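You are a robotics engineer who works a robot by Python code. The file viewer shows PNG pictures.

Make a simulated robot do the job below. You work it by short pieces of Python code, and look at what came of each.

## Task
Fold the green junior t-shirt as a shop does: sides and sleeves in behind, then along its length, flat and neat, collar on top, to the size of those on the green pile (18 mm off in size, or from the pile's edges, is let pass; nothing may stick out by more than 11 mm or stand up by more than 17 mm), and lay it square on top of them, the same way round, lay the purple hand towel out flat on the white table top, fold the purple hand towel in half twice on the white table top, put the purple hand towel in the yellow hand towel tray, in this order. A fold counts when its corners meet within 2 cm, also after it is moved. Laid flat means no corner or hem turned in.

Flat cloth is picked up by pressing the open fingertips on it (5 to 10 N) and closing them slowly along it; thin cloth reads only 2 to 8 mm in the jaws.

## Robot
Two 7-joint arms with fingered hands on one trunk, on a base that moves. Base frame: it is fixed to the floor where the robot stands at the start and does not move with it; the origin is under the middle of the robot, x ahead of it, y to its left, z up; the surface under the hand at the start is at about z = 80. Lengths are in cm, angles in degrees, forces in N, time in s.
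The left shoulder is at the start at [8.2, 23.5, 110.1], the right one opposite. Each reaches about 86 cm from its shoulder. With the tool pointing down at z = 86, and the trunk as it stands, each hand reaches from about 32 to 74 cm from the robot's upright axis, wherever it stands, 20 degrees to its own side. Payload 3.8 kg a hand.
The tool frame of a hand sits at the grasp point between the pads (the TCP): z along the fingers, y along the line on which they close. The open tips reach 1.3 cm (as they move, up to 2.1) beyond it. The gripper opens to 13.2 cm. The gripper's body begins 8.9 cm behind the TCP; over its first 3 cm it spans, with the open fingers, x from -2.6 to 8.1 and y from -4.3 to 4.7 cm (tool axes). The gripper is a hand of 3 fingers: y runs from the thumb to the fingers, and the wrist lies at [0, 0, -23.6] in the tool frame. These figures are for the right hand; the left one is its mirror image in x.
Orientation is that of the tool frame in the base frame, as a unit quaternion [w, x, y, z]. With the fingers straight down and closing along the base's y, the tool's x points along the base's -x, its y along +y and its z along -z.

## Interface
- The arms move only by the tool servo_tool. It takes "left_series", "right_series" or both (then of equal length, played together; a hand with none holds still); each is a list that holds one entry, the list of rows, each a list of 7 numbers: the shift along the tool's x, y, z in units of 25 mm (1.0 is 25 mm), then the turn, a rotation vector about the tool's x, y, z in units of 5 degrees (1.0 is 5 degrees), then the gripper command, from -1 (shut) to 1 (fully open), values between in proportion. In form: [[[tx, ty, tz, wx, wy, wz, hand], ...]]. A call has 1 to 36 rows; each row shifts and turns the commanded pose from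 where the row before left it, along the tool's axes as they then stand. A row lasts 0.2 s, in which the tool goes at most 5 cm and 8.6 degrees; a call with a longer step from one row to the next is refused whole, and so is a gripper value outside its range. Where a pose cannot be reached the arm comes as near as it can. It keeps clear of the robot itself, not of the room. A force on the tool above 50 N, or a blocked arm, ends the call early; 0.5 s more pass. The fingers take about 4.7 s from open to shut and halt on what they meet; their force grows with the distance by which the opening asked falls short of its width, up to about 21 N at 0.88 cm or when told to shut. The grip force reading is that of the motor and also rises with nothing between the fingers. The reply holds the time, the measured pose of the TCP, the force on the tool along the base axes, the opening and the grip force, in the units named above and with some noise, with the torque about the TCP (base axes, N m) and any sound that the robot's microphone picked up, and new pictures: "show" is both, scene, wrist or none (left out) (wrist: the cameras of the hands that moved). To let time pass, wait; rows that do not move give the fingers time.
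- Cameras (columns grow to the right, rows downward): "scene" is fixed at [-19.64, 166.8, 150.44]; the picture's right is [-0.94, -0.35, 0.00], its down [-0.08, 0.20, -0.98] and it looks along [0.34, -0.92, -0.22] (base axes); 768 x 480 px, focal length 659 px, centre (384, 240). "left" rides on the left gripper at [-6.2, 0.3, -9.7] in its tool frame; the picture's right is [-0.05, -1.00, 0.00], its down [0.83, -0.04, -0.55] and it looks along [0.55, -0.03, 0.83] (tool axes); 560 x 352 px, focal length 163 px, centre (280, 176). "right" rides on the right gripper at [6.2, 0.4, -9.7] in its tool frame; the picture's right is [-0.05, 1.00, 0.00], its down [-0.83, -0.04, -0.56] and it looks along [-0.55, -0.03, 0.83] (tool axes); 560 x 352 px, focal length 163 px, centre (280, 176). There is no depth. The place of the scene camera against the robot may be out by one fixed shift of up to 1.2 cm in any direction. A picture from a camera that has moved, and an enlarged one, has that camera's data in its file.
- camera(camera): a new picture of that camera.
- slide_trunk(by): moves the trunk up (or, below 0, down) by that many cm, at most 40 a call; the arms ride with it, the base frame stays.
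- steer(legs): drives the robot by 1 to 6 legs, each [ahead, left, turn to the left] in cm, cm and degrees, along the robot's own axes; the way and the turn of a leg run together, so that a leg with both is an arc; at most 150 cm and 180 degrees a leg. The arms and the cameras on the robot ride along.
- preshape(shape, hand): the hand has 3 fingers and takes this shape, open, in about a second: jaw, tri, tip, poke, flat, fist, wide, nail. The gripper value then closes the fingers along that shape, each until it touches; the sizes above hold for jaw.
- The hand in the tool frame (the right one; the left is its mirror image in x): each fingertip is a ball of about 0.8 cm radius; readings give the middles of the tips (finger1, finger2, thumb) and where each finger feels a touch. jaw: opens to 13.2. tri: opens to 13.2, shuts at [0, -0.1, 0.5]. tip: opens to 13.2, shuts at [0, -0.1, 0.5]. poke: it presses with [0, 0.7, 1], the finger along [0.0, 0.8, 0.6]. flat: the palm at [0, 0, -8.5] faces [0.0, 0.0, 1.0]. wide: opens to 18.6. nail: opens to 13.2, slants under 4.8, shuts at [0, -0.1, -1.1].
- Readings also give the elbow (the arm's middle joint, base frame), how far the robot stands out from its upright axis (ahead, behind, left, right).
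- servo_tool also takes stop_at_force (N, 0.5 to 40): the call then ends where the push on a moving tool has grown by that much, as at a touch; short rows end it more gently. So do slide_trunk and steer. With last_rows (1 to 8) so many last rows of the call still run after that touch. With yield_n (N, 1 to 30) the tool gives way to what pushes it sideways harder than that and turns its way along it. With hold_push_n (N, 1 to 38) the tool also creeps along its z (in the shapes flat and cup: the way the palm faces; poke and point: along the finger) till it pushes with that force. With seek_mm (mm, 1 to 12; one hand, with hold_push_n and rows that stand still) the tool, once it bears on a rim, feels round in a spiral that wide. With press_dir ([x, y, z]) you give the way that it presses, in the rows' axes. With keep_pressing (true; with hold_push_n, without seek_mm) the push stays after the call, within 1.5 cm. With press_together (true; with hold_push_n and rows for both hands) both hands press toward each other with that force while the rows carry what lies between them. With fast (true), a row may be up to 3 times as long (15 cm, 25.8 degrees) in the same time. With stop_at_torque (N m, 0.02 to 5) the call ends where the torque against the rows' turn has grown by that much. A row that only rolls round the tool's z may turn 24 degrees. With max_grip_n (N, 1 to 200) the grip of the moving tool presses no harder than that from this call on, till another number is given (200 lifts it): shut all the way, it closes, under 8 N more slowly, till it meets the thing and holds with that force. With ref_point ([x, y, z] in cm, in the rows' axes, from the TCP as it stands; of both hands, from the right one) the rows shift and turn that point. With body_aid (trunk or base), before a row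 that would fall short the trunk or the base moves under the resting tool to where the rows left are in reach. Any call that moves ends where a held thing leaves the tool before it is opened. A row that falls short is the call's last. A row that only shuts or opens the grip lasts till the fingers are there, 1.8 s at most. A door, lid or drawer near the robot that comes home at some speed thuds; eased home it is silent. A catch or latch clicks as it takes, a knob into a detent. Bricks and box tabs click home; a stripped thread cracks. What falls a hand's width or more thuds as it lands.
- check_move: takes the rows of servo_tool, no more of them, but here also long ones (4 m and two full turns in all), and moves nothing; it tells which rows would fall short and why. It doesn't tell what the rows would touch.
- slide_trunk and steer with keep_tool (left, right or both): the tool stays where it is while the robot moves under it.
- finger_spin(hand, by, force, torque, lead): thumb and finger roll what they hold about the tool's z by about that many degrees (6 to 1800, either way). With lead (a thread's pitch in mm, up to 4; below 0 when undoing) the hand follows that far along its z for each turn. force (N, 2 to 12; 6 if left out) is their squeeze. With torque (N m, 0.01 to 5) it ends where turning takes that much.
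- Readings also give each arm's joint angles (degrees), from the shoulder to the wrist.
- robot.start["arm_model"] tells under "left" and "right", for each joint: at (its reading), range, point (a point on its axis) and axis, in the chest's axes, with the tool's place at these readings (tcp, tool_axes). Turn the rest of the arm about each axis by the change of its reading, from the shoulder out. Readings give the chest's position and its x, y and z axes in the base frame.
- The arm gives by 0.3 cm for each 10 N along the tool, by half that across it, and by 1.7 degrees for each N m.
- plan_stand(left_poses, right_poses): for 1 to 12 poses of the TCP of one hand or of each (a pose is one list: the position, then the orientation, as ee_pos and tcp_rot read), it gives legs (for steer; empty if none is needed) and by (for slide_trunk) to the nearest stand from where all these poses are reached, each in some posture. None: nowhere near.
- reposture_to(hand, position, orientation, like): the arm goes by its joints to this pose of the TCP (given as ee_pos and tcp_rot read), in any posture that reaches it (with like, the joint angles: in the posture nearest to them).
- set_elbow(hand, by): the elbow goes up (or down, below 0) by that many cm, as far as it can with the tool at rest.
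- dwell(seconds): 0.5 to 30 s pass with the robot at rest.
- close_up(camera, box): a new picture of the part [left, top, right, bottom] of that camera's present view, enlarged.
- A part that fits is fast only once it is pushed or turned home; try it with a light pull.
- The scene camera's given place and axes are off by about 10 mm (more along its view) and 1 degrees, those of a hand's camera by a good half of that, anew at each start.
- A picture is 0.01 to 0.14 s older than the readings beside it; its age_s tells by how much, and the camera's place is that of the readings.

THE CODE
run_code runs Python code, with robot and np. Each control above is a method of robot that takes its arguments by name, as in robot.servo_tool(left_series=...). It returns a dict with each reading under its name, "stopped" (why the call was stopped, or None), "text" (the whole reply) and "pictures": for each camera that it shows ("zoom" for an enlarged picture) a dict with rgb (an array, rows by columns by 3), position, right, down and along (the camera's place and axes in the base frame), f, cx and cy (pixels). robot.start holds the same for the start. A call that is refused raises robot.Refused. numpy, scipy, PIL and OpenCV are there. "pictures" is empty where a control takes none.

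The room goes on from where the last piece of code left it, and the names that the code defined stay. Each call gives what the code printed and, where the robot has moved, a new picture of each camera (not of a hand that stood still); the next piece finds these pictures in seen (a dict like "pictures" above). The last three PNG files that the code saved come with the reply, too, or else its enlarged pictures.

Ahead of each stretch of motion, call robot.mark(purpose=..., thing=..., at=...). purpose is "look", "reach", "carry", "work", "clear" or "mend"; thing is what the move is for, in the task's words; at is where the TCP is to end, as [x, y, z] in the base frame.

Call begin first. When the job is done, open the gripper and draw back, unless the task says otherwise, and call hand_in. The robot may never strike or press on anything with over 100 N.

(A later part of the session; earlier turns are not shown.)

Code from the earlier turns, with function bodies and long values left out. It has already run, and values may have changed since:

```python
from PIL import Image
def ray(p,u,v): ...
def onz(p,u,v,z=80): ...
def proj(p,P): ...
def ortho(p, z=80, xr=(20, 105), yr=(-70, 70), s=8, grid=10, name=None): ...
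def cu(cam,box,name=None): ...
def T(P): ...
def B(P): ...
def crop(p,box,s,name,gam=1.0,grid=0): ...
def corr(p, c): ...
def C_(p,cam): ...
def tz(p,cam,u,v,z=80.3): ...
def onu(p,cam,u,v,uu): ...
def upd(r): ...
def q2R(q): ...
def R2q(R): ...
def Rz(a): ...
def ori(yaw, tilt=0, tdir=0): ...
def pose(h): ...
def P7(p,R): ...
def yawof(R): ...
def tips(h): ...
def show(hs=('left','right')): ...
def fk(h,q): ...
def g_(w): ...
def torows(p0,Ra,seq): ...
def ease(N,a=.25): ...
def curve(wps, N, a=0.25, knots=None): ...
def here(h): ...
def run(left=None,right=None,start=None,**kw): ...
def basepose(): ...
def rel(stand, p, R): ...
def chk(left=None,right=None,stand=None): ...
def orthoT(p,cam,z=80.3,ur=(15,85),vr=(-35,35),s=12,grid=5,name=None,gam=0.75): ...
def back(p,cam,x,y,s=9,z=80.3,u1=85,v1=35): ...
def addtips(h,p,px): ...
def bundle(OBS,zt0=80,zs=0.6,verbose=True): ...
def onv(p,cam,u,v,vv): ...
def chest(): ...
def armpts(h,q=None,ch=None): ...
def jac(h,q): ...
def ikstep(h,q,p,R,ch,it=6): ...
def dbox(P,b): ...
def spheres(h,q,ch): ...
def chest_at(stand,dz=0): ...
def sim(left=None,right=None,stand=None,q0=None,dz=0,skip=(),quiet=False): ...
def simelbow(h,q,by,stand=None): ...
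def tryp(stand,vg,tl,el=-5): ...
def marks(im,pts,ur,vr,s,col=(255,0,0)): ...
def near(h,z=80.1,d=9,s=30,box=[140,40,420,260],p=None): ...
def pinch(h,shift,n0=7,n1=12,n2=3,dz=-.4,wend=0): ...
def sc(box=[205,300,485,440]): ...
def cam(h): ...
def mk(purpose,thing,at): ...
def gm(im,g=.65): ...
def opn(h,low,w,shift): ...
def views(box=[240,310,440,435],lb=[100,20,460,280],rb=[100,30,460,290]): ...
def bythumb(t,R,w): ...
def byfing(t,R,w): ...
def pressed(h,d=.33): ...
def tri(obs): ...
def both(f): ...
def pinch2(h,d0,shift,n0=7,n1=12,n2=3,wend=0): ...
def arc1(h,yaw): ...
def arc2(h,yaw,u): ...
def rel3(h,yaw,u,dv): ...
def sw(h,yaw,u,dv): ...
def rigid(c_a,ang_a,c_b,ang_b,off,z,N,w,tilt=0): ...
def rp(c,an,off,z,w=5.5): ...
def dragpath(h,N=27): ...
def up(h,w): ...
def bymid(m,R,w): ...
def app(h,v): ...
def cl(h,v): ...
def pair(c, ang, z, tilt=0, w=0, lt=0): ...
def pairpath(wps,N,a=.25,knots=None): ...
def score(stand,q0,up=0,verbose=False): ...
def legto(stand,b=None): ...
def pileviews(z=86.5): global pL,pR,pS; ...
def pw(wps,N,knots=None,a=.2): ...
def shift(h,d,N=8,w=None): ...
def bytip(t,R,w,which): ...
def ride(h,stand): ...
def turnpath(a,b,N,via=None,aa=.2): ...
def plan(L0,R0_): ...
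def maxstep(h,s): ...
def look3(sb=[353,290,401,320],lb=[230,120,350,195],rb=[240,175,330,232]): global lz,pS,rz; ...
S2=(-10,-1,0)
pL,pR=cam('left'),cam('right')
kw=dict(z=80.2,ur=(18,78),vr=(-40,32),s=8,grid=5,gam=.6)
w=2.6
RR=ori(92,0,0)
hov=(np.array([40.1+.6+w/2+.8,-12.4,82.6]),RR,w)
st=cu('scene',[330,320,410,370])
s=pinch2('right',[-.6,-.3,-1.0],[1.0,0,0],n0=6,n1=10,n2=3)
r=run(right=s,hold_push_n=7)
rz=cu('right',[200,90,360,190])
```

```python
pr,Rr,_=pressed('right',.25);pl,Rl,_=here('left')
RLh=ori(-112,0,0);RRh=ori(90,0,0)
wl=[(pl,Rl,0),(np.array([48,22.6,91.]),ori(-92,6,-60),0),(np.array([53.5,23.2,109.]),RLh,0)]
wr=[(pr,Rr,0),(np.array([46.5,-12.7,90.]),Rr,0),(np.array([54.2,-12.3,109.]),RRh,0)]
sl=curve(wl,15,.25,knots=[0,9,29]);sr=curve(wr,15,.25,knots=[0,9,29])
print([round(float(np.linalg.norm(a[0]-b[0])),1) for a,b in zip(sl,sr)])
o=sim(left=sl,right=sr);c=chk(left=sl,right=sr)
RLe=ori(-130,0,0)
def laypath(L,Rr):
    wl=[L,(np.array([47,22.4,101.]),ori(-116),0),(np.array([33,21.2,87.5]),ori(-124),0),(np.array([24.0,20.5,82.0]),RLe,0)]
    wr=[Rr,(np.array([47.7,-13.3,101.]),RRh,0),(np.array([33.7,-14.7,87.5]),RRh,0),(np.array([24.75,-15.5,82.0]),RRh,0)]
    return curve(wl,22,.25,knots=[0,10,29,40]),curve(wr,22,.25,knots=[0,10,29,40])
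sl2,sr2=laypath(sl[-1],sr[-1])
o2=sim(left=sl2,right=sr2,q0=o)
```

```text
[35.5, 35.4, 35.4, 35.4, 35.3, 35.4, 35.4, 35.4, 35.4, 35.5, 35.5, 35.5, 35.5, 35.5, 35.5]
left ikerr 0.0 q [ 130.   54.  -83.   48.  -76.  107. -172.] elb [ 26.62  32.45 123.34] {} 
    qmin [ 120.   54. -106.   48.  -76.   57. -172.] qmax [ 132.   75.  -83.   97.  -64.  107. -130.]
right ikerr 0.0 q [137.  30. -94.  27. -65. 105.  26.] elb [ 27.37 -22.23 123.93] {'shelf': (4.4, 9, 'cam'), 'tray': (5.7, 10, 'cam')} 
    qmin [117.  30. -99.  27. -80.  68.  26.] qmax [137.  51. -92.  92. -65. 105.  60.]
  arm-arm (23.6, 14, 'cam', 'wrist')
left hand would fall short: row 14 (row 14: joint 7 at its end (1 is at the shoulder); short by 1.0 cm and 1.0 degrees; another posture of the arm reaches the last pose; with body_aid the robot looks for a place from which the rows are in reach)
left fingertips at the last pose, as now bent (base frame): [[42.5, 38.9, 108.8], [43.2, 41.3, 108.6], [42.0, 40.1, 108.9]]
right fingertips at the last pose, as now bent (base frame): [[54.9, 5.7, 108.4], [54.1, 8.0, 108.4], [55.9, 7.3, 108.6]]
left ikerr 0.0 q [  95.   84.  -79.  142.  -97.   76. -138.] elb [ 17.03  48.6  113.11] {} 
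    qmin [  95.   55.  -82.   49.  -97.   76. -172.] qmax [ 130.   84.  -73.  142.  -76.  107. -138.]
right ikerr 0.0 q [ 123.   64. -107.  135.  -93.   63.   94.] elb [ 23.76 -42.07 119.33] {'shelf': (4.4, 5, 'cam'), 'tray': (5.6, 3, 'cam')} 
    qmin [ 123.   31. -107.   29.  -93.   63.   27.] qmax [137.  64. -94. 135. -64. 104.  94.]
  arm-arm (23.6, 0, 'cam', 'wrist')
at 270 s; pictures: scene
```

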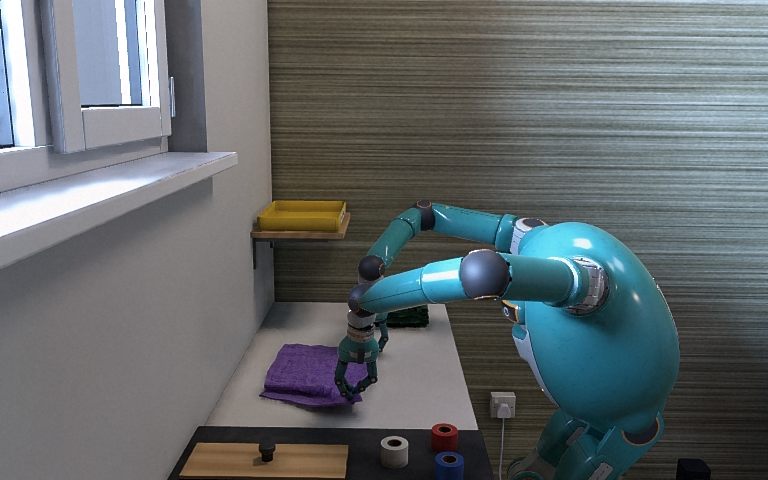

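```python
RLh=ori(-100,24,0);RRh=ori(90,24,0)
wl=[(pl,Rl,0),(np.array([48,22.6,91.]),ori(-88,10,-30),0),(np.array([54,23.1,108.5]),RLh,0)]
wr=[(pr,Rr,0),(np.array([46.5,-12.7,90.]),ori(91,6,0),0),(np.array([54.7,-12.3,108.5]),RRh,0)]
sl=curve(wl,15,.25,knots=[0,9,29]);sr=curve(wr,15,.25,knots=[0,9,29])
o=sim(left=sl,right=sr);c=chk(left=sl,right=sr)
def laypath(L,Rr):
    wl=[L,(np.array([47.5,22.4,100.5]),ori(-108,20,0),0),(np.array([33.5,21.2,87.5]),ori(-124,6,0),0),(np.array([24.5,20.5,82.0]),ori(-135,4,180),0)]
    wr=[Rr,(np.array([48.2,-13.2,100.5]),ori(90,20,0),0),(np.array([34.2,-14.7,87.5]),ori(90,7,0),0),(np.array([25.25,-15.5,82.0]),ori(90),0)]
    return curve(wl,22,.25,knots=[0,10,29,40]),curve(wr,22,.25,knots=[0,10,29,40])
sl2,sr2=laypath(sl[-1],sr[-1])
o2=sim(left=sl2,right=sr2,q0=o)
if 'every row' in c['text']:
    mk('work','purple hand towel',wr[-1][0])
    r=run(left=sl,right=sr,start={'left':(pl,Rl),'right':(pr,Rr)});show()
    st=cu('scene',[220,170,480,400]);crop(st,[0,0,768,480],1.5,'c1.png',.6,40)
```

```text
left ikerr 0.0 q [ 141.   72. -100.   85.  -79.   76. -148.] elb [ 20.22  40.38 126.66] {} 
    qmin [ 120.   72. -106.   85.  -79.   57. -148.] qmax [ 141.   75. -100.   97.  -72.   76. -129.]
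right ikerr 0.0 q [139.  52. -92.  76. -81.  79.  53.] elb [ 24.67 -33.87 126.61] {'shelf': (5.0, 10, 'cam')} 
    qmin [117.  50. -99.  76. -81.  68.  53.] qmax [139.  54. -92.  92. -78.  79.  61.]
  arm-arm (23.2, 13, 'cam', 'wrist')
every row is in reach
left fingertips at the last pose, as now bent (base frame): [[43.3, 39.0, 108.2], [43.5, 41.5, 108.5], [42.6, 40.1, 108.2]]
right fingertips at the last pose, as now bent (base frame): [[55.5, 5.9, 107.6], [54.8, 8.2, 107.6], [56.3, 7.5, 108.4]]
left ikerr 0.0 q [ 124.   81. -114.  137.  -90.   62. -147.] elb [ 18.74  45.67 119.94] {} 
    qmin [ 124.   72. -114.   86.  -90.   62. -148.] qmax [ 141.   83. -100.  137.  -79.   76. -144.]
right ikerr 0.0 q [ 121.   64. -104.  134.  -93.   65.   93.] elb [ 23.75 -42.44 118.53] {'shelf': (5.5, 4, 'cam')} 
    qmin [ 121.   52. -104.   77.  -93.   65.   53.] qmax [138.  65. -92. 134. -81.  79.  93.]
  arm-arm (23.2, 0, 'cam', 'wrist')
left err [ 0.05 -0.09 -0.08] ang 0.1
right err [ 0.12  0.05 -0.07] ang 0.4
t 273.8 stopped None base [-9.51 -1.04] -1.0 chest [ -6.42  -1.29 109.76]
left [ 54.05  23.01 108.42] yaw -100.9 z [ 0.41  0.   -0.91] w 0.14 gf 21.1 F [-0.1  -0.28 -0.1 ] 
   J [139.9, 72.2, -98.4, 85.4, -79.4, 76.7, -147.6] elb [ 20.46  40.43 126.29] tips [[-1.24, 0.13, 0.13], [1.24, 0.73, 0.42], [-0.02, -0.42, 0.07]]
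right [ 54.82 -12.25 108.43] yaw 90.4 z [ 0.41 -0.   -0.91] w 0.61 gf 19.9 F [-0.24  0.51 -0.5 ] 
   J [138.0, 51.4, -91.1, 75.9, -81.9, 80.0, 52.6] elb [ 24.92 -33.86 126.21] tips [[1.27, 0.66, 0.31], [-1.2, 0.73, 0.33], [0.02, -0.69, 0.24]]
at 274 s; pictures: scene, right, left, c1.png
```

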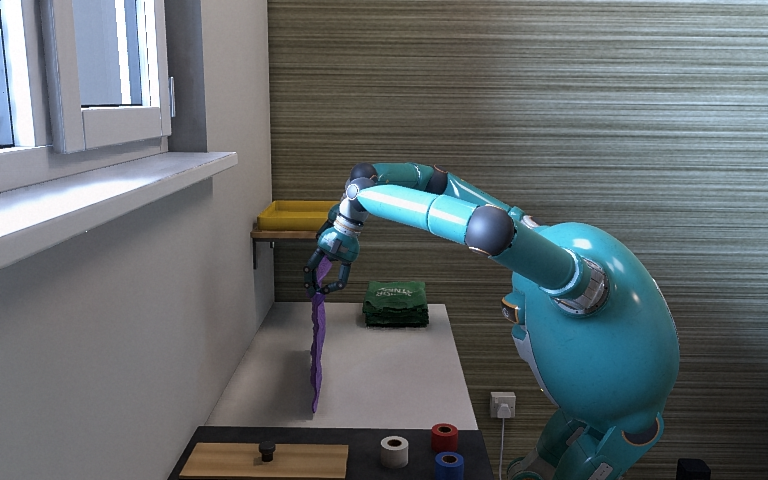

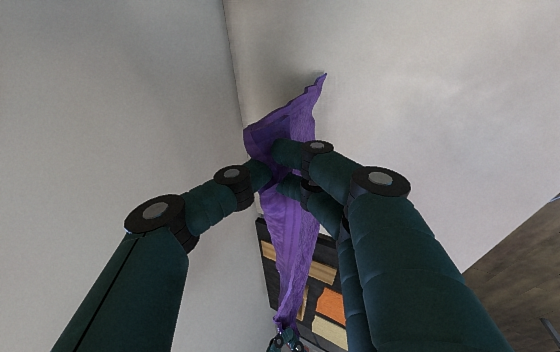

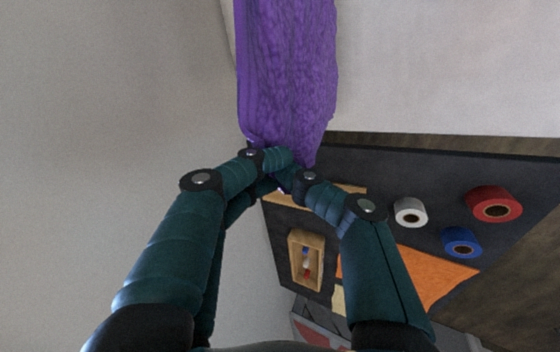

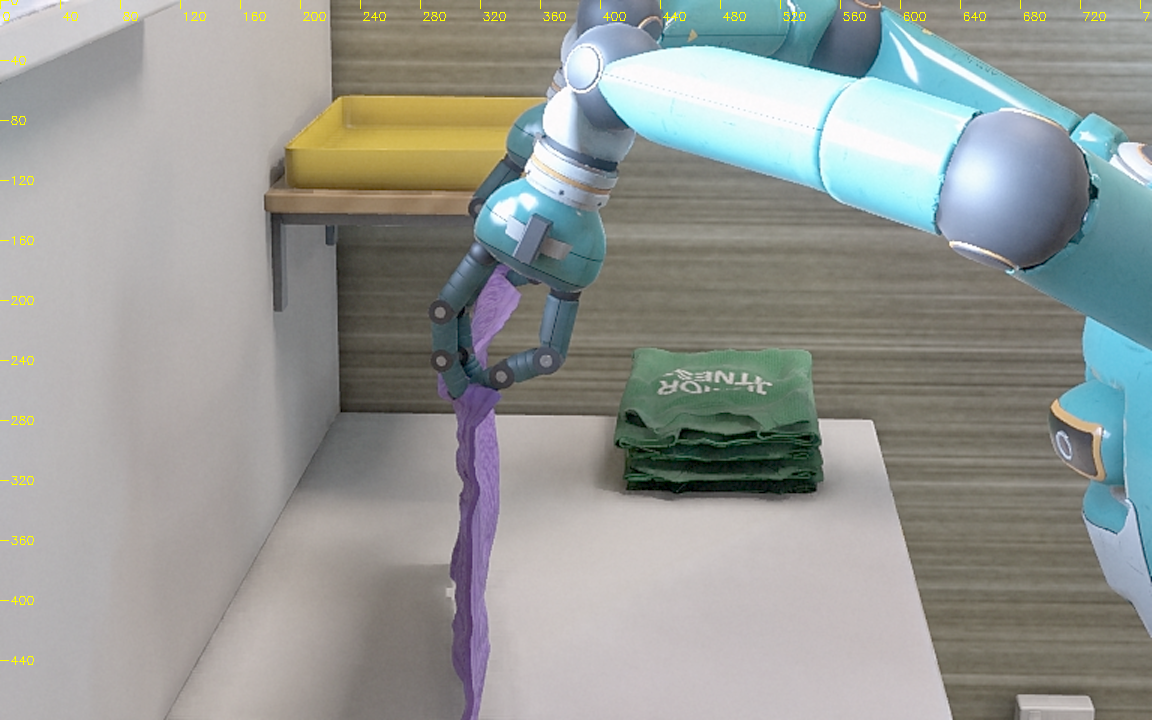

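```python
pS=cu('scene',[345,275,440,334]);crop(pS,[0,0,768,480],1.5,'c3.png',.5,40)
L=(*pose('left'),0);Rr_=(*pose('right'),0)
wl=[L,(np.array([46,22.3,103.5]),ori(-108,20,0),0),(np.array([33.5,21.2,88.5]),ori(-124,6,0),0),(np.array([28,20.8,83.3]),ori(-131,1,180),0),(np.array([24.3,20.5,82.0]),ori(-135,4,180),0)]
wr=[Rr_,(np.array([46.7,-13.2,103.5]),ori(90,20,0),0),(np.array([34.2,-14.6,88.5]),ori(90,7,0),0),(np.array([28.7,-15.1,83.3]),ori(90,2,0),0),(np.array([25.05,-15.4,82.0]),ori(90),0)]
kn=[0,9.5,29,36.5,40.5]
sl=curve(wl,22,.25,knots=kn);sr=curve(wr,22,.25,knots=kn)
o=sim(left=sl,right=sr);c=chk(left=sl,right=sr)
if 'every row' in c['text']:
    mk('work','purple hand towel',wr[-1][0])
    r=run(left=sl,right=sr);show()
    st=cu('scene',[240,300,480,450]);crop(st,[0,0,768,480],1.5,'c1.png',.6,40)
    Image.fromarray(np.hstack([near('left'),near('right')])).save('c2.png')
```

```text
left ikerr 0.0 q [ 123.   82. -112.  138.  -90.   63. -147.] elb [ 18.64  45.96 119.47] {} 
    qmin [ 122.   73. -112.   86.  -90.   63. -147.] qmax [ 140.   84.  -98.  138.  -80.   77. -144.]
right ikerr 0.0 q [ 120.   64. -103.  135.  -93.   66.   94.] elb [ 23.86 -42.59 118.03] {} 
    qmin [ 120.   52. -103.   76.  -93.   66.   53.] qmax [138.  65. -91. 135. -82.  80.  94.]
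  arm-arm (23.1, 0, 'cam', 'wrist')
every row is in reach
left fingertips at the last pose, as now bent (base frame): [[15.3, 26.5, 81.9], [16.9, 28.4, 81.6], [15.4, 27.8, 82.0]]
right fingertips at the last pose, as now bent (base frame): [[28.5, -7.1, 81.6], [27.7, -4.8, 81.5], [29.4, -5.5, 81.7]]
left err [-0.06  0.11  0.09] ang 0.2
right err [ 0.    0.2  -0.06] ang 0.3
t 280.0 stopped None base [-9.51 -1.04] -1.0 chest [ -6.42  -1.29 109.69]
left [24.24 20.61 82.09] yaw -135.2 z [-0.07  0.   -1.  ] w 0.14 gf 21.0 F [ 0.34 -0.23  0.4 ] 
   J [122.6, 81.9, -111.4, 138.0, -89.5, 63.8, -146.9] elb [ 18.57  46.04 119.41] tips [[-1.24, 0.13, 0.13], [1.24, 0.73, 0.42], [-0.02, -0.42, 0.07]]
right [ 25.05 -15.2   81.94] yaw 89.7 z [ 0.  0. -1.] w 0.61 gf 21.6 F [ 0.03  0.09 -0.2 ] 
   J [121.1, 63.9, -103.7, 134.8, -93.2, 64.9, 94.4] elb [ 24.04 -42.16 118.31] tips [[1.27, 0.66, 0.31], [-1.2, 0.73, 0.33], [0.02, -0.69, 0.24]]
at 280 s; pictures: scene, right, left, c3.png, c1.png, c2.png
```

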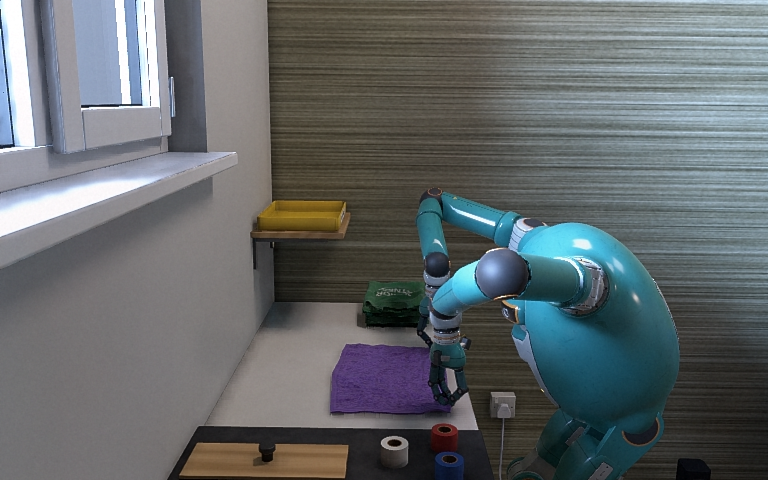

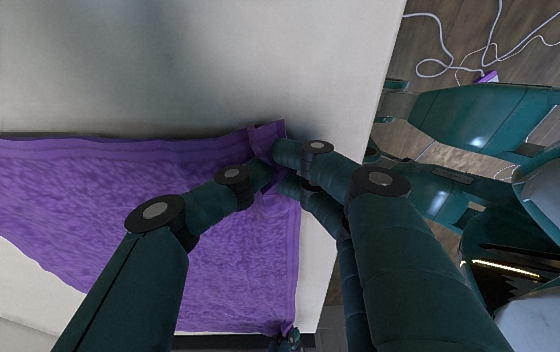

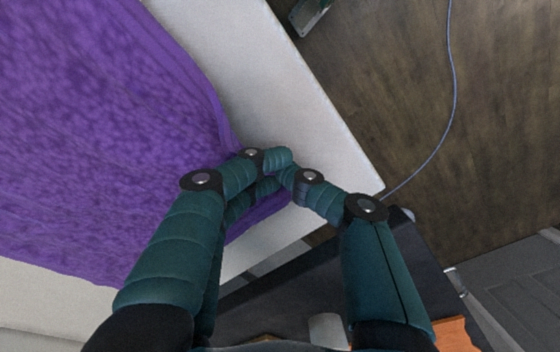

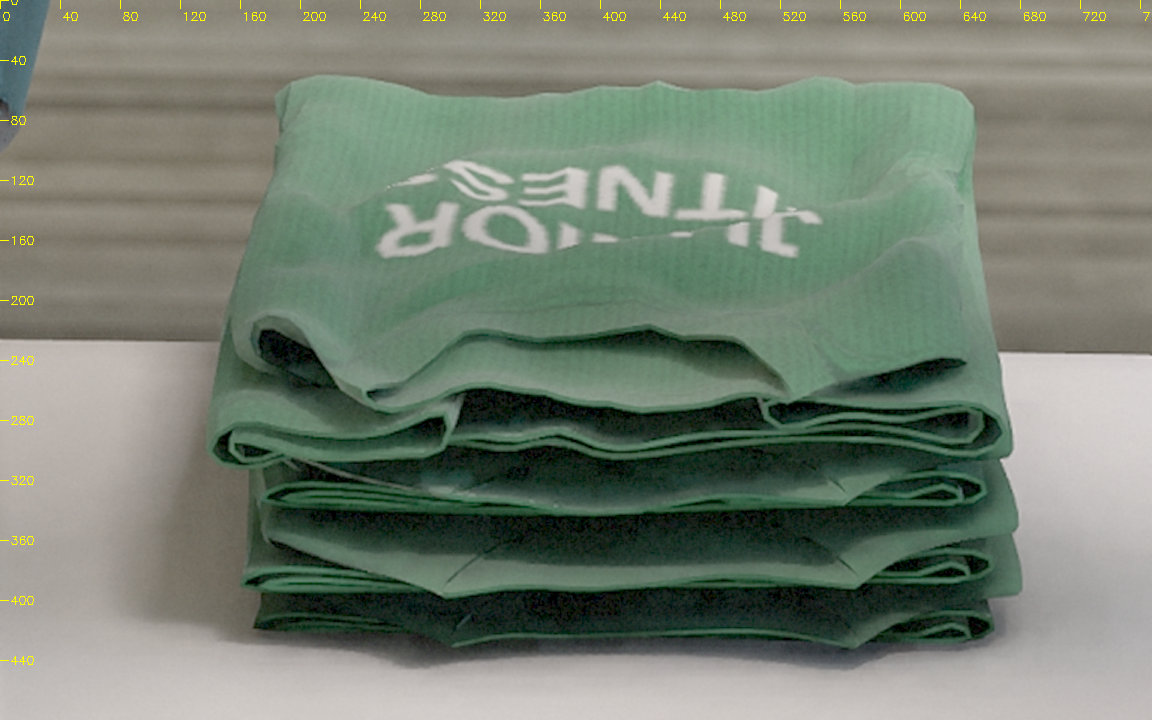

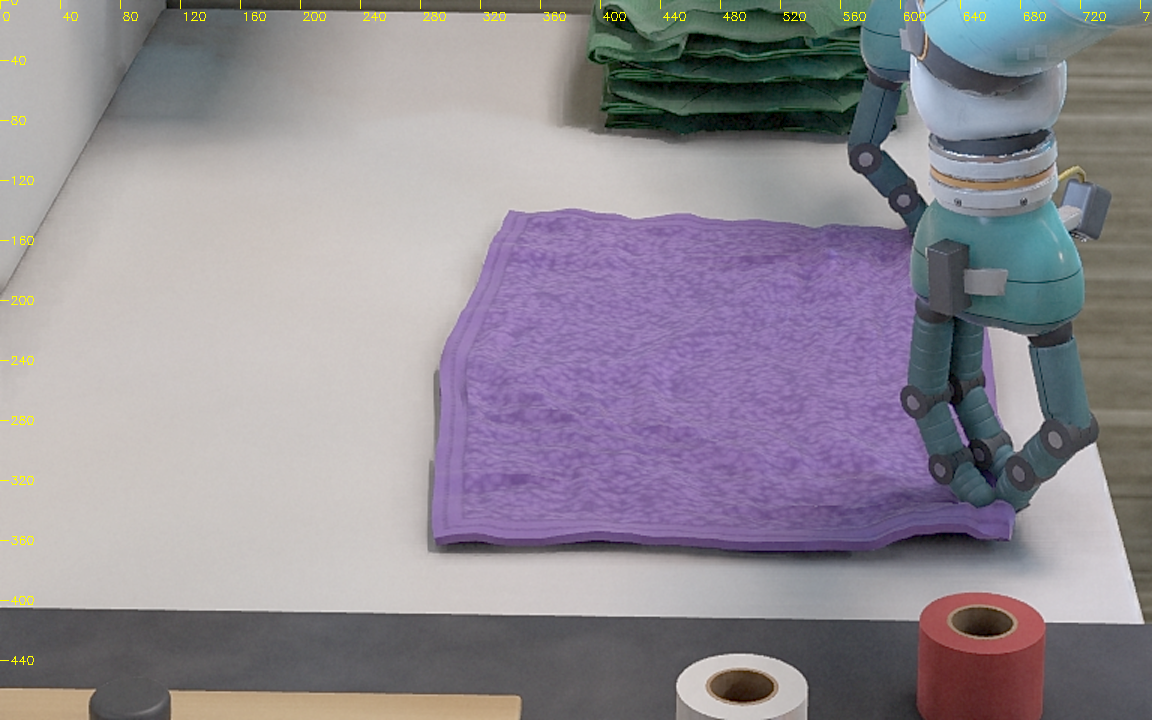

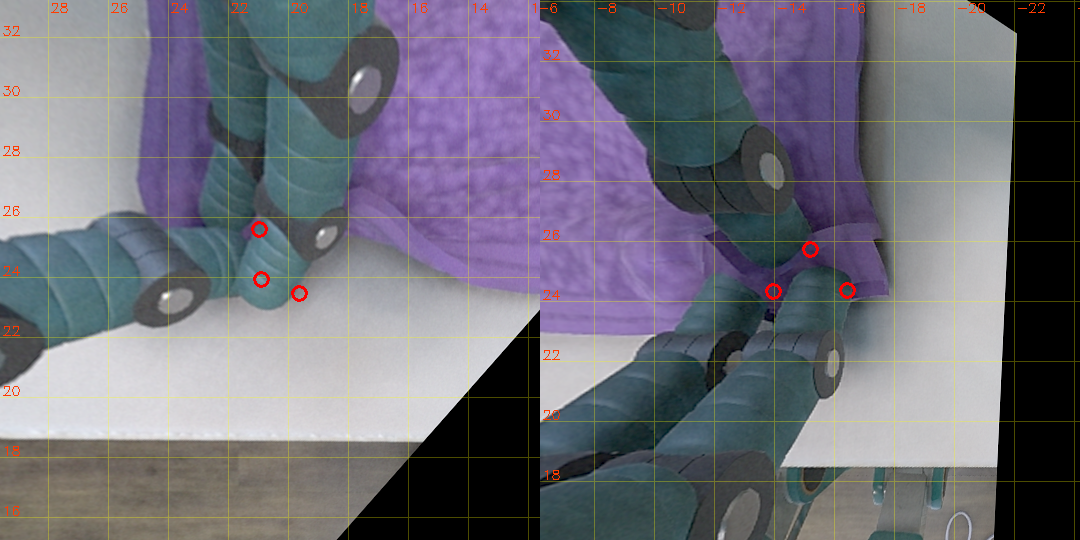

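```python
pl,Rl,_=here('left');pr,Rr,_=here('right')
dl=-Rl[:,1]*1.2;dl[2]=0
wl=[(pl,Rl,0.1),(pl+dl,Rl,3.2),(pl+dl+[1,0,4],Rl,3.2),(np.array([35,21.5,93.]),ori(-115),2.8)]
wr=[(pr,Rr,0.6),(pr+[-1.0,0,0],Rr,3.2),(pr+[0,0,4],Rr,3.2),(np.array([35,-15,93.]),ori(90),2.8)]
sl=curve(wl[:2],6,.1)+curve(wl[1:],9,.25);sr=curve(wr[:2],6,.1)+curve(wr[1:],9,.25)
o=sim(left=sl,right=sr);c=chk(left=sl,right=sr)
mk('clear','purple hand towel',wr[-1][0])
r=run(left=sl,right=sr);show()
st=cu('scene',[290,320,480,439]);crop(st,[0,0,768,480],1.5,'c1.png',.6,40)
pL,pR=cam('left'),cam('right')
kw=dict(z=80.0,ur=(16,56),vr=(-22,30),s=11,grid=2,gam=.6)
Image.fromarray(np.hstack([orthoT(pL,'left',**kw),orthoT(pR,'right',**kw)])).save('c2.png')
```

```text
left ikerr 0.0 q [ 137.   81. -109.  118.  -72.   74. -146.] elb [ 17.64  44.73 123.93] {} 
    qmin [ 123.   81. -114.  118.  -90.   63. -151.] qmax [ 137.   87. -109.  140.  -72.   74. -146.]
right ikerr 0.0 q [131.  65. -97. 114. -72.  76.  71.] elb [ 22.69 -41.48 123.09] {} 
    qmin [ 121.   64. -104.  114.  -94.   64.   71.] qmax [132.  68. -97. 137. -72.  76.  96.]
  arm-arm (24.9, 14, 'cam', 'wrist')
every row is in reach
left fingertips at the last pose, as now bent (base frame): [[25.5, 31.0, 92.8], [26.3, 33.3, 92.6], [25.1, 32.2, 92.9]]
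right fingertips at the last pose, as now bent (base frame): [[37.8, -3.5, 92.7], [36.9, -1.3, 92.6], [38.7, -1.9, 92.8]]
left err [ 0.    0.05 -0.01] ang 0.3
right err [ 0.03 -0.05  0.04] ang 0.2
t 283.4 stopped None base [-9.52 -1.04] -1.0 chest [ -6.43  -1.28 109.83]
left [35.   21.55 92.99] yaw -115.2 z [-0. -0. -1.] w 2.85 gf 0.1 F [ 0.03 -0.22  0.2 ] 
   J [134.3, 81.9, -106.0, 118.4, -72.2, 75.0, -146.2] elb [ 17.68  45.07 123.42] tips [[-1.17, 2.2, 0.54], [1.23, 2.24, 0.5], [0.0, -2.32, 0.36]]
right [ 35.03 -15.05  93.04] yaw 90.0 z [ 0.  0. -1.] w 2.83 gf 0.1 F [-0.41  0.04  0.  ] 
   J [129.4, 65.2, -95.3, 113.7, -72.4, 76.8, 70.8] elb [ 22.82 -41.72 122.6 ] tips [[1.19, 2.21, 0.52], [-1.25, 2.22, 0.51], [0.08, -2.38, 0.36]]
at 283 s; pictures: scene, right, left, c1.png, c2.png
```

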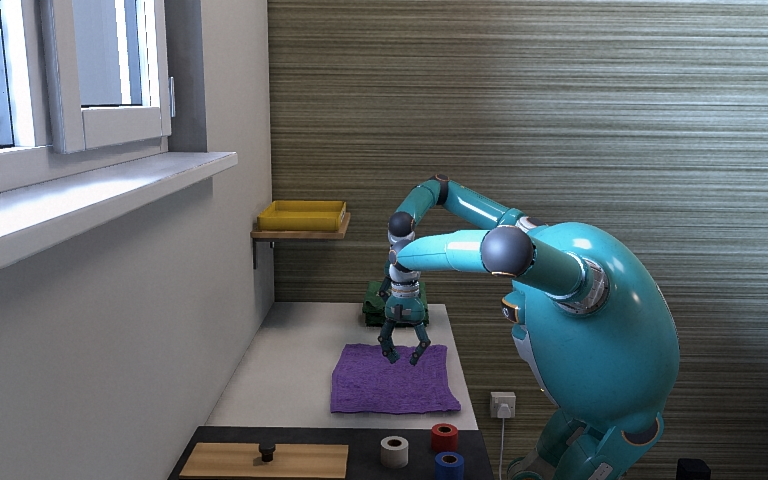

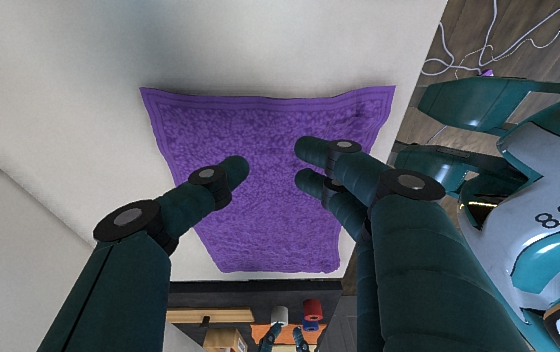

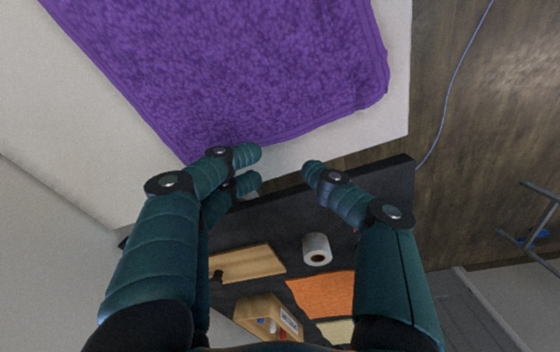

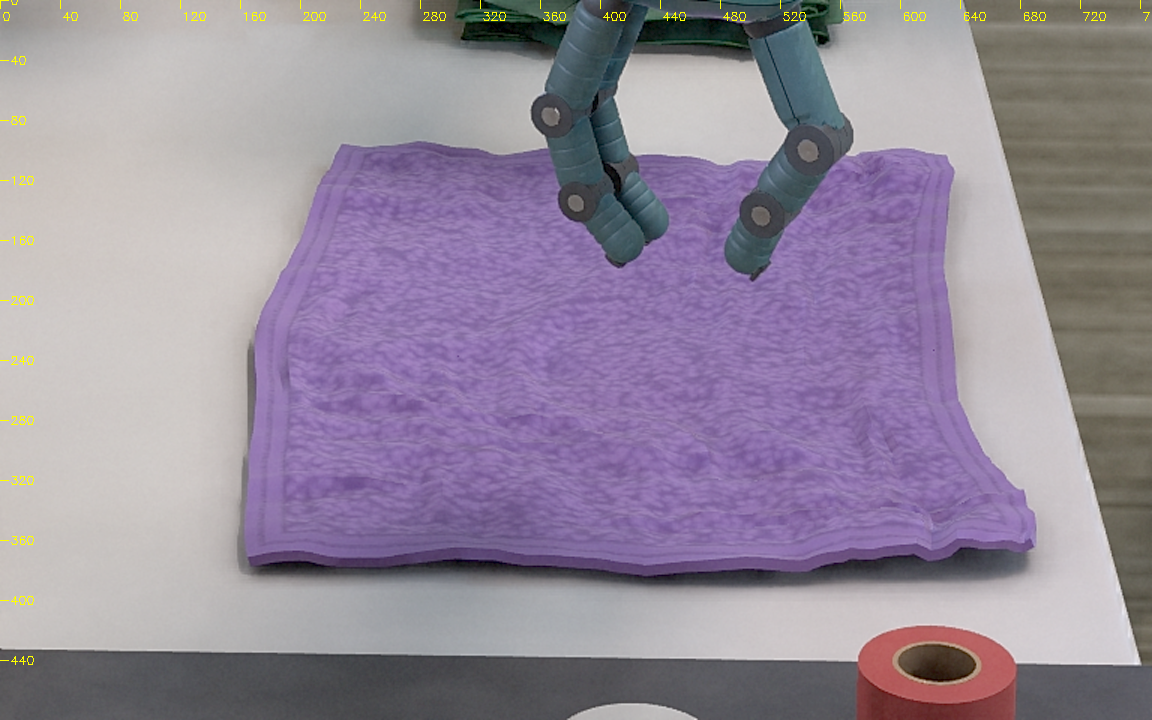

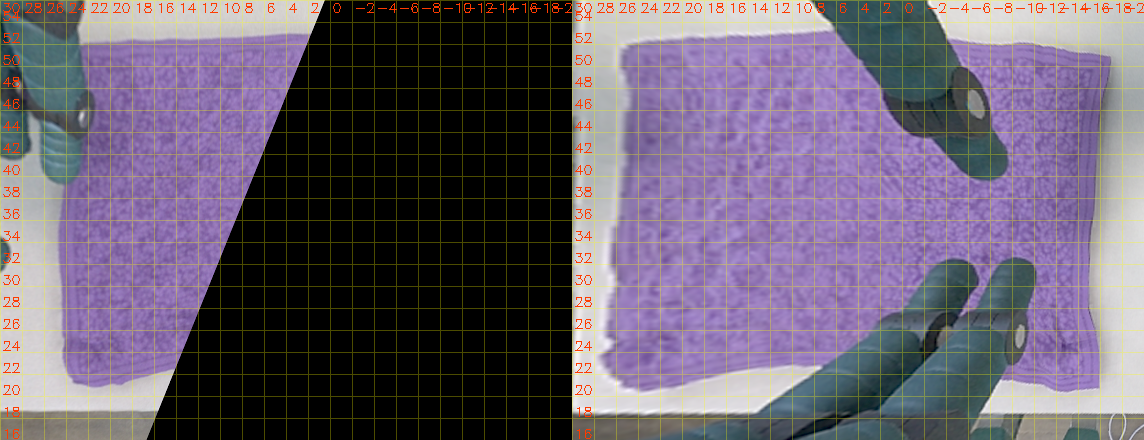

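```python
a=cu('left',[325,35,415,125]);crop(a,[0,0,560,352],2,'c1.png',.55,20)
b=cu('scene',[425,388,473,418]);crop(b,[0,0,768,480],1.3,'c2.png',.55,40)
Image.fromarray(orthoT(st,'scene',z=80.1,ur=(16,56),vr=(-22,30),s=20,grid=2,gam=.6)).save('c3.png')
for nm,(x,y) in [('FR',(228,97)),('FL',(165,372)),('NL',(690,360)),('NR',(634,107))]:print(nm,tz(st,'scene',x,y,80.2))
print('FR',tri([('right',pR,140,87),('scene',st,228,97)]),'NR',tri([('right',pR,396,86),('scene',st,634,107)]))
```

```text
FR [ 50.19 -18.91  80.2 ]
FL [51.29 23.19 80.2 ]
NL [21.26 21.06 80.2 ]
NR [ 20.98 -17.8   80.2 ]
FR (array([ 50.32, -19.03,  80.25]), [0.2, 0.15]) NR (array([ 20.91, -17.91,  80.2 ]), [0.09, 0.08])
at 283 s; pictures: c1.png, c2.png, c3.png
```

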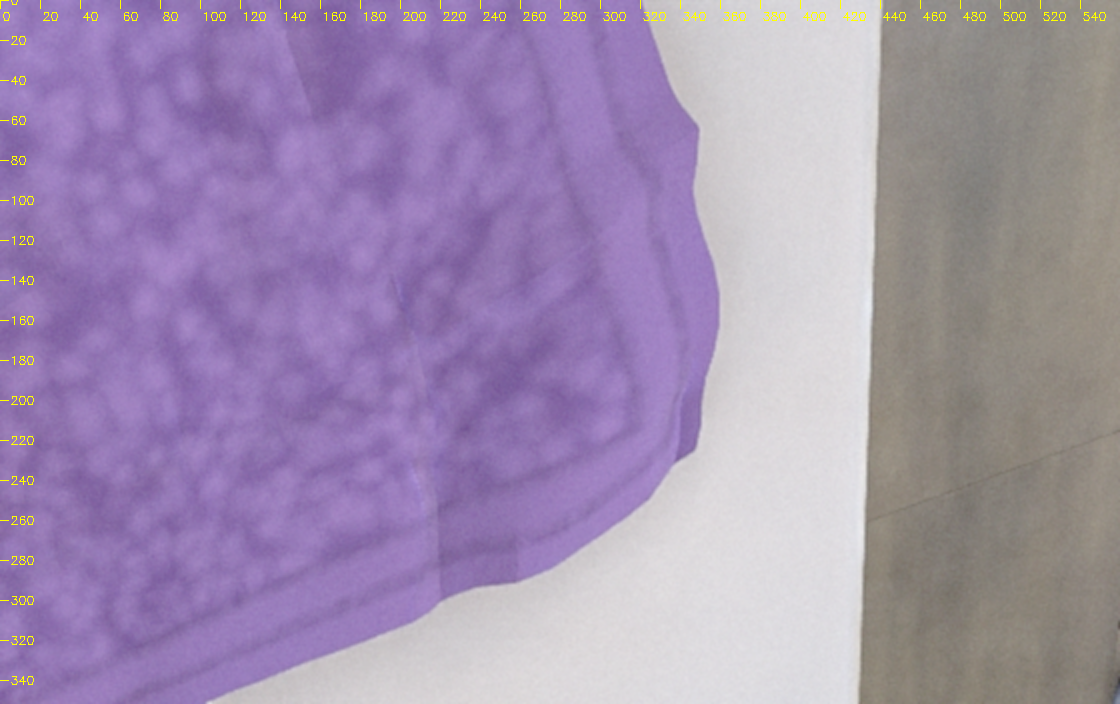

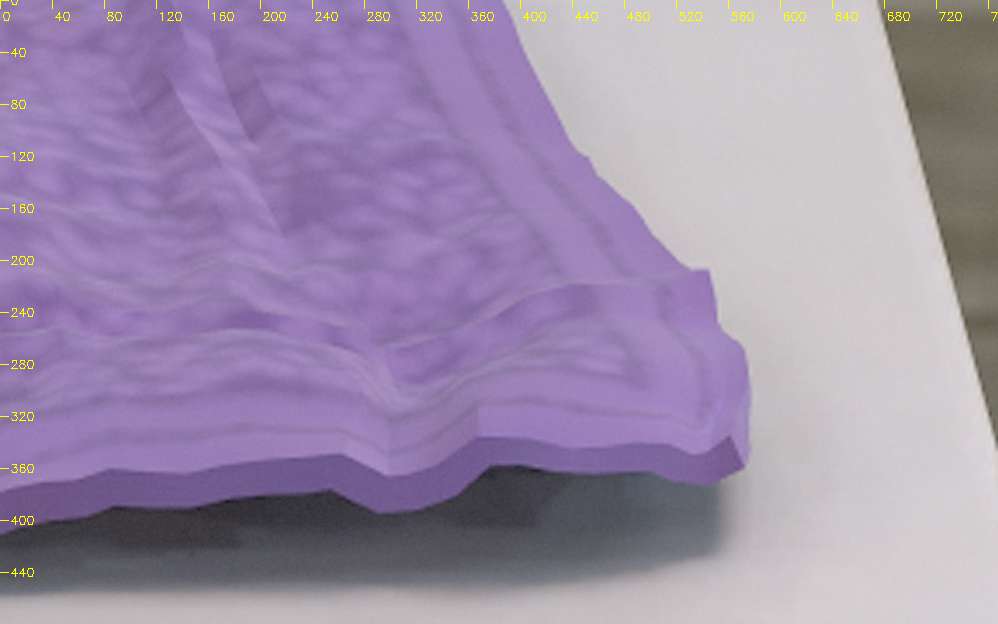

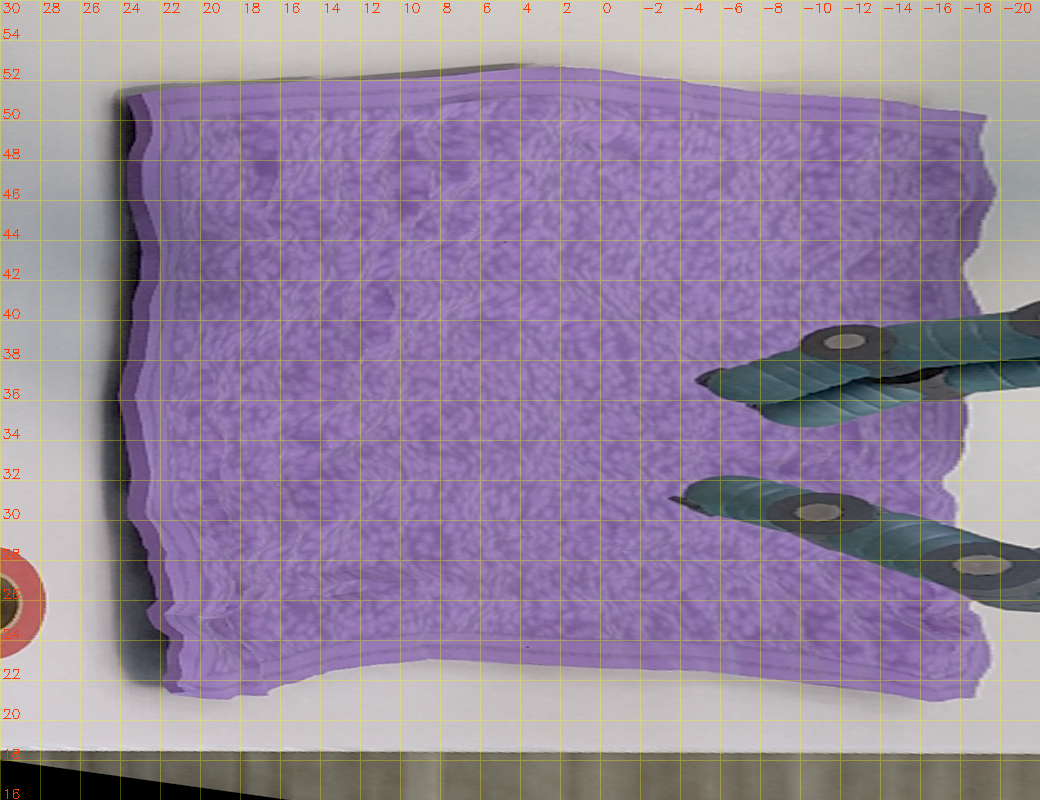

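```python
a2=cu('left',[365,75,405,100]);crop(a2,[0,0,560,352],1.6,'c1.png',.5,20)
r2=cu('right',[305,250,355,282]);crop(r2,[0,0,560,352],1.6,'c2.png',.5,20)
print('tip',tri([('left',a,349,224),('scene',b,573,358)]))
print('hump',tri([('left',a,350,64),('scene',b,545,208)]))
print('dip',tri([('left',a,220,300),('scene',b,300,364)]))
print('hump2',tri([('left',a,259,291),('scene',b,367,335)]))
b2=cu('scene',[446,400,468,414]);crop(b2,[200,140,568,340],3,'c3.png',.5,40)
```

```text
tip (array([21.54, 23.03, 80.91]), [0.03, 0.02])
hump (array([21.5 , 18.83, 81.15]), [0.04, 0.03])
dip (array([25.55, 23.75, 81.13]), [0.07, 0.06])
hump2 (array([24.57, 23.76, 81.61]), [0.02, 0.02])
at 283 s; pictures: c1.png, c2.png, c3.png
```

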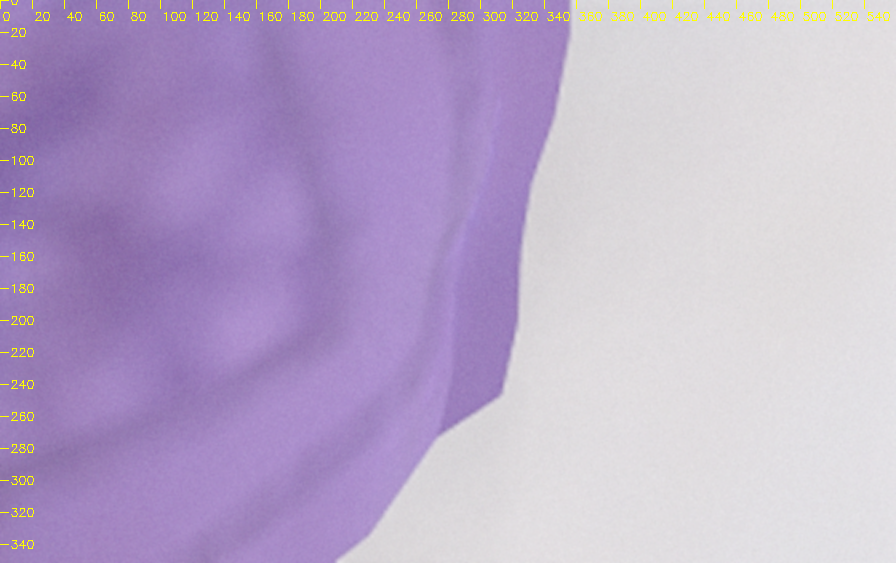

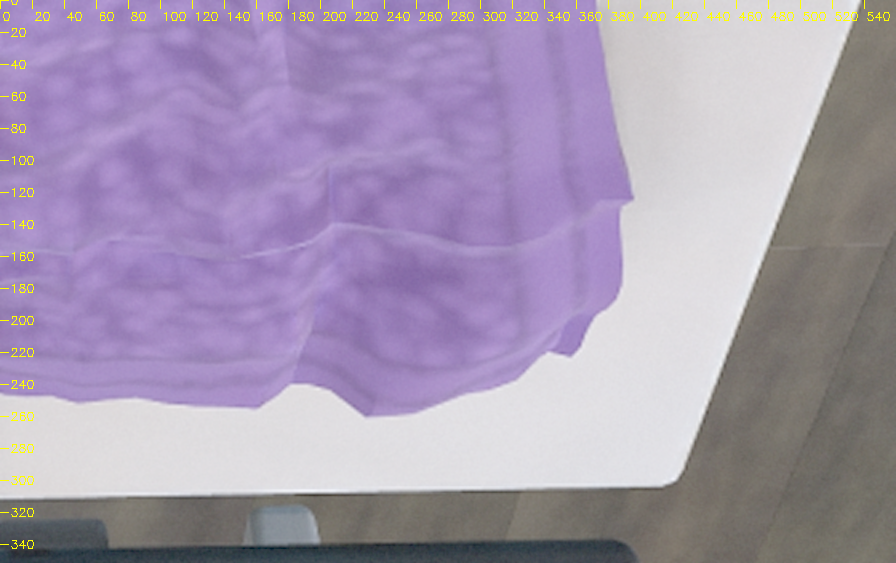

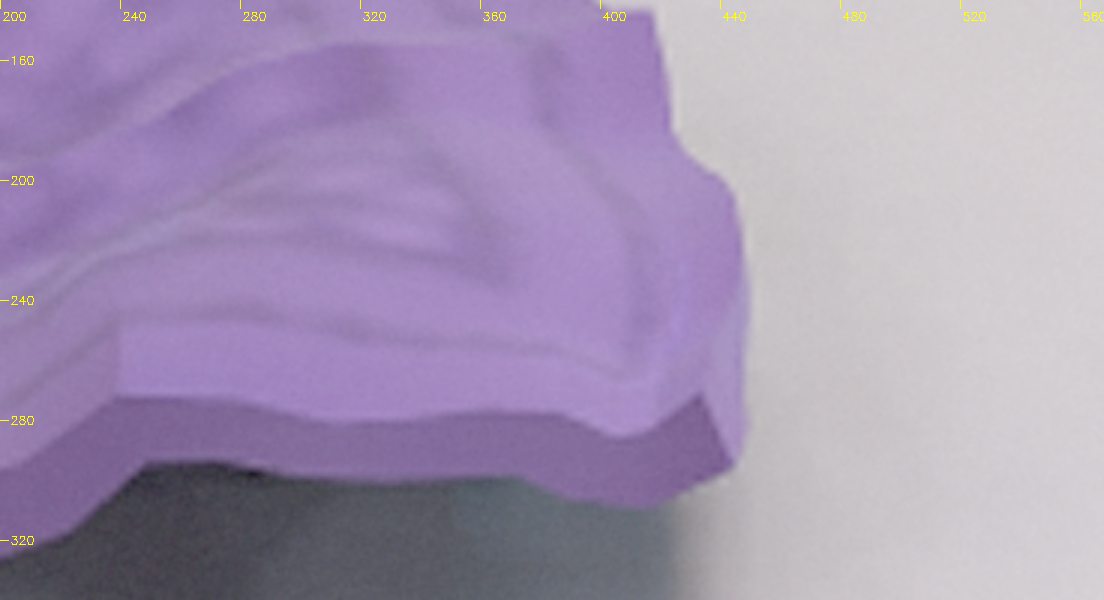

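```python
S3=(-18,2.3,0)
w=2.7
hl=(np.array([51.3-.55-(w/2+.8),21.1,82.7]),ori(-90),w)
hr=(np.array([50.4-.55-(w/2+.85),-16.7,82.7]),ori(90),w)
def approach(L,Rr):
    return (curve([L,(hl[0]+[-4,0,4.5],ori(-94),w),hl],13,.25),curve([Rr,(hr[0]+[-4,0,4.5],ori(90),w),hr],13,.25))
sl,sr=approach(ride('left',S3),ride('right',S3))
o=sim(left=sl,right=sr,stand=S3)
def foldpath(L,Rr,endl,endr,tilt=38,N=20):
    out=[]
    for (p,R,_),e,yaw in((L,endl,-90),(Rr,endr,90)):
        e=np.array(e,float);wp=[(p,R,0)]
        for f,hz,tf in((.06,2.6,.05),(.25,6.3,.25),(.5,7.8,.5),(.78,5.6,.8)):
            q=p+(e-p)*f;q[2]=p[2]+hz+(e[2]-p[2])*f*.5;wp.append((q,ori(yaw,tilt*tf,0),0))
        wp.append((e,ori(yaw,tilt,0),0));out.append(curve(wp,N,.22))
    return out
a,b=foldpath((hl[0]+[-1,0,-1.3],hl[1],0),(hr[0]+[-1,0,-1.3],hr[1],0),[25.5,20.8,82.6],[25,-15.7,82.6])
o2=sim(left=a,right=b,stand=S3,q0=o)
```

```text
left ikerr 0.0 q [ 116.   41. -105.   47.  -65.   74. -154.] elb [ 21.45  31.58 113.21] {} 
    qmin [ 116.   41. -106.   47.  -72.   74. -154.] qmax [ 134.   81. -105.  117.  -65.   75. -145.]
right ikerr 0.0 q [113.  43. -97.  52. -72.  76.  30.] elb [ 21.13 -29.05 112.5 ] {} 
    qmin [113.  43. -97.  52. -73.  76.  30.] qmax [129.  65. -95. 113. -72.  78.  70.]
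  arm-arm (25.1, 0, 'cam', 'wrist')
left ikerr 1.5 q [ 125.   67. -125.  144. -151.   71.  -56.] elb [ 14.72  44.22 119.48] {} 
    qmin [ 116.   43. -125.   53. -151.   56. -151.] qmax [ 136.   73. -106.  144.  -65.   72.  -56.]
right ikerr 2.1 q [ 115.   69. -113.  144. -149.   77.  119.] elb [ 14.57 -41.42 116.02] {} 
    qmin [ 113.   45. -113.   57. -149.   64.   33.] qmax [126.  75. -97. 144. -73.  77. 119.]
  arm-arm (24.4, 15, 'cam', 'wrist')
at 283 s; pictures: none, as the robot has not moved
```

```python
for bu in(-19,-21,-22):
  for tilt in (25,32,38):
    S3=(bu,2.3,0)
    sl,sr=approach(ride('left',S3),ride('right',S3))
    o=sim(left=sl,right=sr,stand=S3,quiet=True)
    a,b=foldpath((hl[0]+[-1,0,-1.3],hl[1],0),(hr[0]+[-1,0,-1.3],hr[1],0),[25.5,20.8,82.6],[25,-15.7,82.6],tilt)
    o2=sim(left=a,right=b,stand=S3,q0=o,quiet=True)
    print(bu,tilt,o['left'].round(0),o['right'].round(0),o2['left'].round(0),o2['right'].round(0))
```

```text
-19 25 [ 115.   38. -104.   41.  -64.   76. -157.] [113.  41. -96.  47. -72.  77.  28.] [ 128.   71. -120.  137. -126.   59.  -74.] [ 118.   72. -107.  138. -126.   66.  103.]
-19 32 [ 115.   38. -104.   41.  -64.   76. -157.] [113.  41. -96.  47. -72.  77.  28.] [ 127.   70. -122.  141. -139.   64.  -65.] [ 117.   71. -110.  142. -138.   71.  111.]
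-19 38 [ 115.   38. -104.   41.  -64.   76. -157.] [113.  41. -96.  47. -72.  77.  28.] [ 125.   68. -124.  144. -150.   70.  -57.] [ 115.   69. -112.  144. -148.   76.  117.]
-21 25 [ 112.   27. -100.   18.  -65.   82. -168.] [112.  34. -96.  32. -71.  80.  20.] [ 125.   71. -115.  133. -124.   60.  -79.] [ 118.   71. -107.  134. -124.   64.  100.]
-21 32 [ 112.   27. -100.   18.  -65.   82. -168.] [112.  34. -96.  32. -71.  80.  20.] [ 123.   71. -117.  138. -137.   63.  -70.] [ 117.   71. -109.  138. -136.   68.  108.]
-21 38 [ 112.   27. -100.   18.  -65.   82. -168.] [112.  34. -96.  32. -71.  80.  20.] [ 121.   69. -119.  141. -148.   68.  -63.] [ 115.   69. -111.  141. -147.   73.  114.]
-22 25 [ 112.   27. -100.   17.  -65.   82. -167.] [111.  26. -95.  15. -70.  83.  12.] [ 122.   72. -111.  131. -123.   60.  -82.] [ 118.   71. -107.  132. -123.   64.   98.]
-22 32 [ 112.   27. -100.   17.  -65.   82. -167.] [111.  26. -95.  15. -70.  83.  12.] [ 120.   71. -113.  136. -136.   64.  -73.] [ 117.   70. -109.  137. -135.   67.  107.]
-22 38 [ 112.   27. -100.   17.  -65.   82. -167.] [111.  26. -95.  15. -70.  83.  12.] [ 118.   70. -115.  139. -146.   68.  -66.] [ 115.   69. -110.  140. -146.   71.  113.]
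at 283 s; pictures: none, as the robot has not moved
```

```python
S3=(-18.7,2.3,0)
mk('reach','purple hand towel',hl[0])
r=upd(robot.steer(legs=[legto(S3)]));print(r['stopped'],basepose())
sl,sr=approach(here('left'),here('right'))
o=sim(left=sl,right=sr);c=chk(left=sl,right=sr)
if 'every row' in c['text'] and min(o['left'][3],o['right'][3])>26:
    r=run(left=sl,right=sr);show()
    Image.fromarray(np.hstack([near('left',z=80.15),near('right',z=80.15)])).save('c2.png')
    st=cu('scene',[290,320,480,439]);crop(st,[0,0,768,480],1.5,'c1.png',.6,40)
```

```text
None [-19.05   2.17  -0.1 ]
left ikerr 0.0 q [ 114.   36. -104.   37.  -63.   77. -158.] elb [ 20.4   29.41 111.82] {} 
    qmin [ 114.   36. -106.   37.  -72.   74. -158.] qmax [ 134.   81. -104.  118.  -63.   77. -146.]
right ikerr 0.0 q [112.  40. -96.  44. -71.  78.  26.] elb [ 20.07 -26.94 111.69] {} 
    qmin [112.  40. -97.  44. -73.  77.  26.] qmax [129.  65. -95. 113. -71.  78.  70.]
  arm-arm (25.0, 0, 'cam', 'wrist')
every row is in reach
left fingertips at the last pose, as now bent (base frame): [[41.3, 36.0, 81.9], [40.5, 38.2, 81.9], [36.6, 35.5, 82.0]]
right fingertips at the last pose, as now bent (base frame): [[49.2, -1.3, 81.9], [48.4, 1.0, 81.9], [53.1, 1.4, 82.0]]
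left err [ 0.34 -0.2  -0.33] ang 0.6
right err [ 0.36 -0.13 -0.33] ang 0.3
t 287.5 stopped None base [-19.05   2.17] -0.1 chest [-15.98   2.21 109.88]
left [48.94 20.9  82.37] yaw -90.3 z [-0.01 -0.   -1.  ] w 2.77 gf 0.0 F [ 0.19 -0.07  0.3 ] 
   J [113.3, 35.3, -101.4, 35.5, -65.6, 78.0, -159.0] elb [ 20.86  28.99 111.29] tips [[-1.17, 2.2, 0.54], [1.23, 2.24, 0.5], [0.0, -2.35, 0.4]]
right [ 48.01 -16.83  82.37] yaw 90.1 z [-0.  0. -1.] w 2.75 gf 0.0 F [-0.39  0.68 -0.1 ] 
   J [111.4, 39.7, -94.2, 43.6, -73.1, 78.4, 25.9] elb [ 20.54 -27.18 111.2 ] tips [[1.19, 2.21, 0.52], [-1.25, 2.22, 0.51], [-0.06, -2.33, 0.45]]
at 287 s; pictures: scene, right, left, c2.png, c1.png
```

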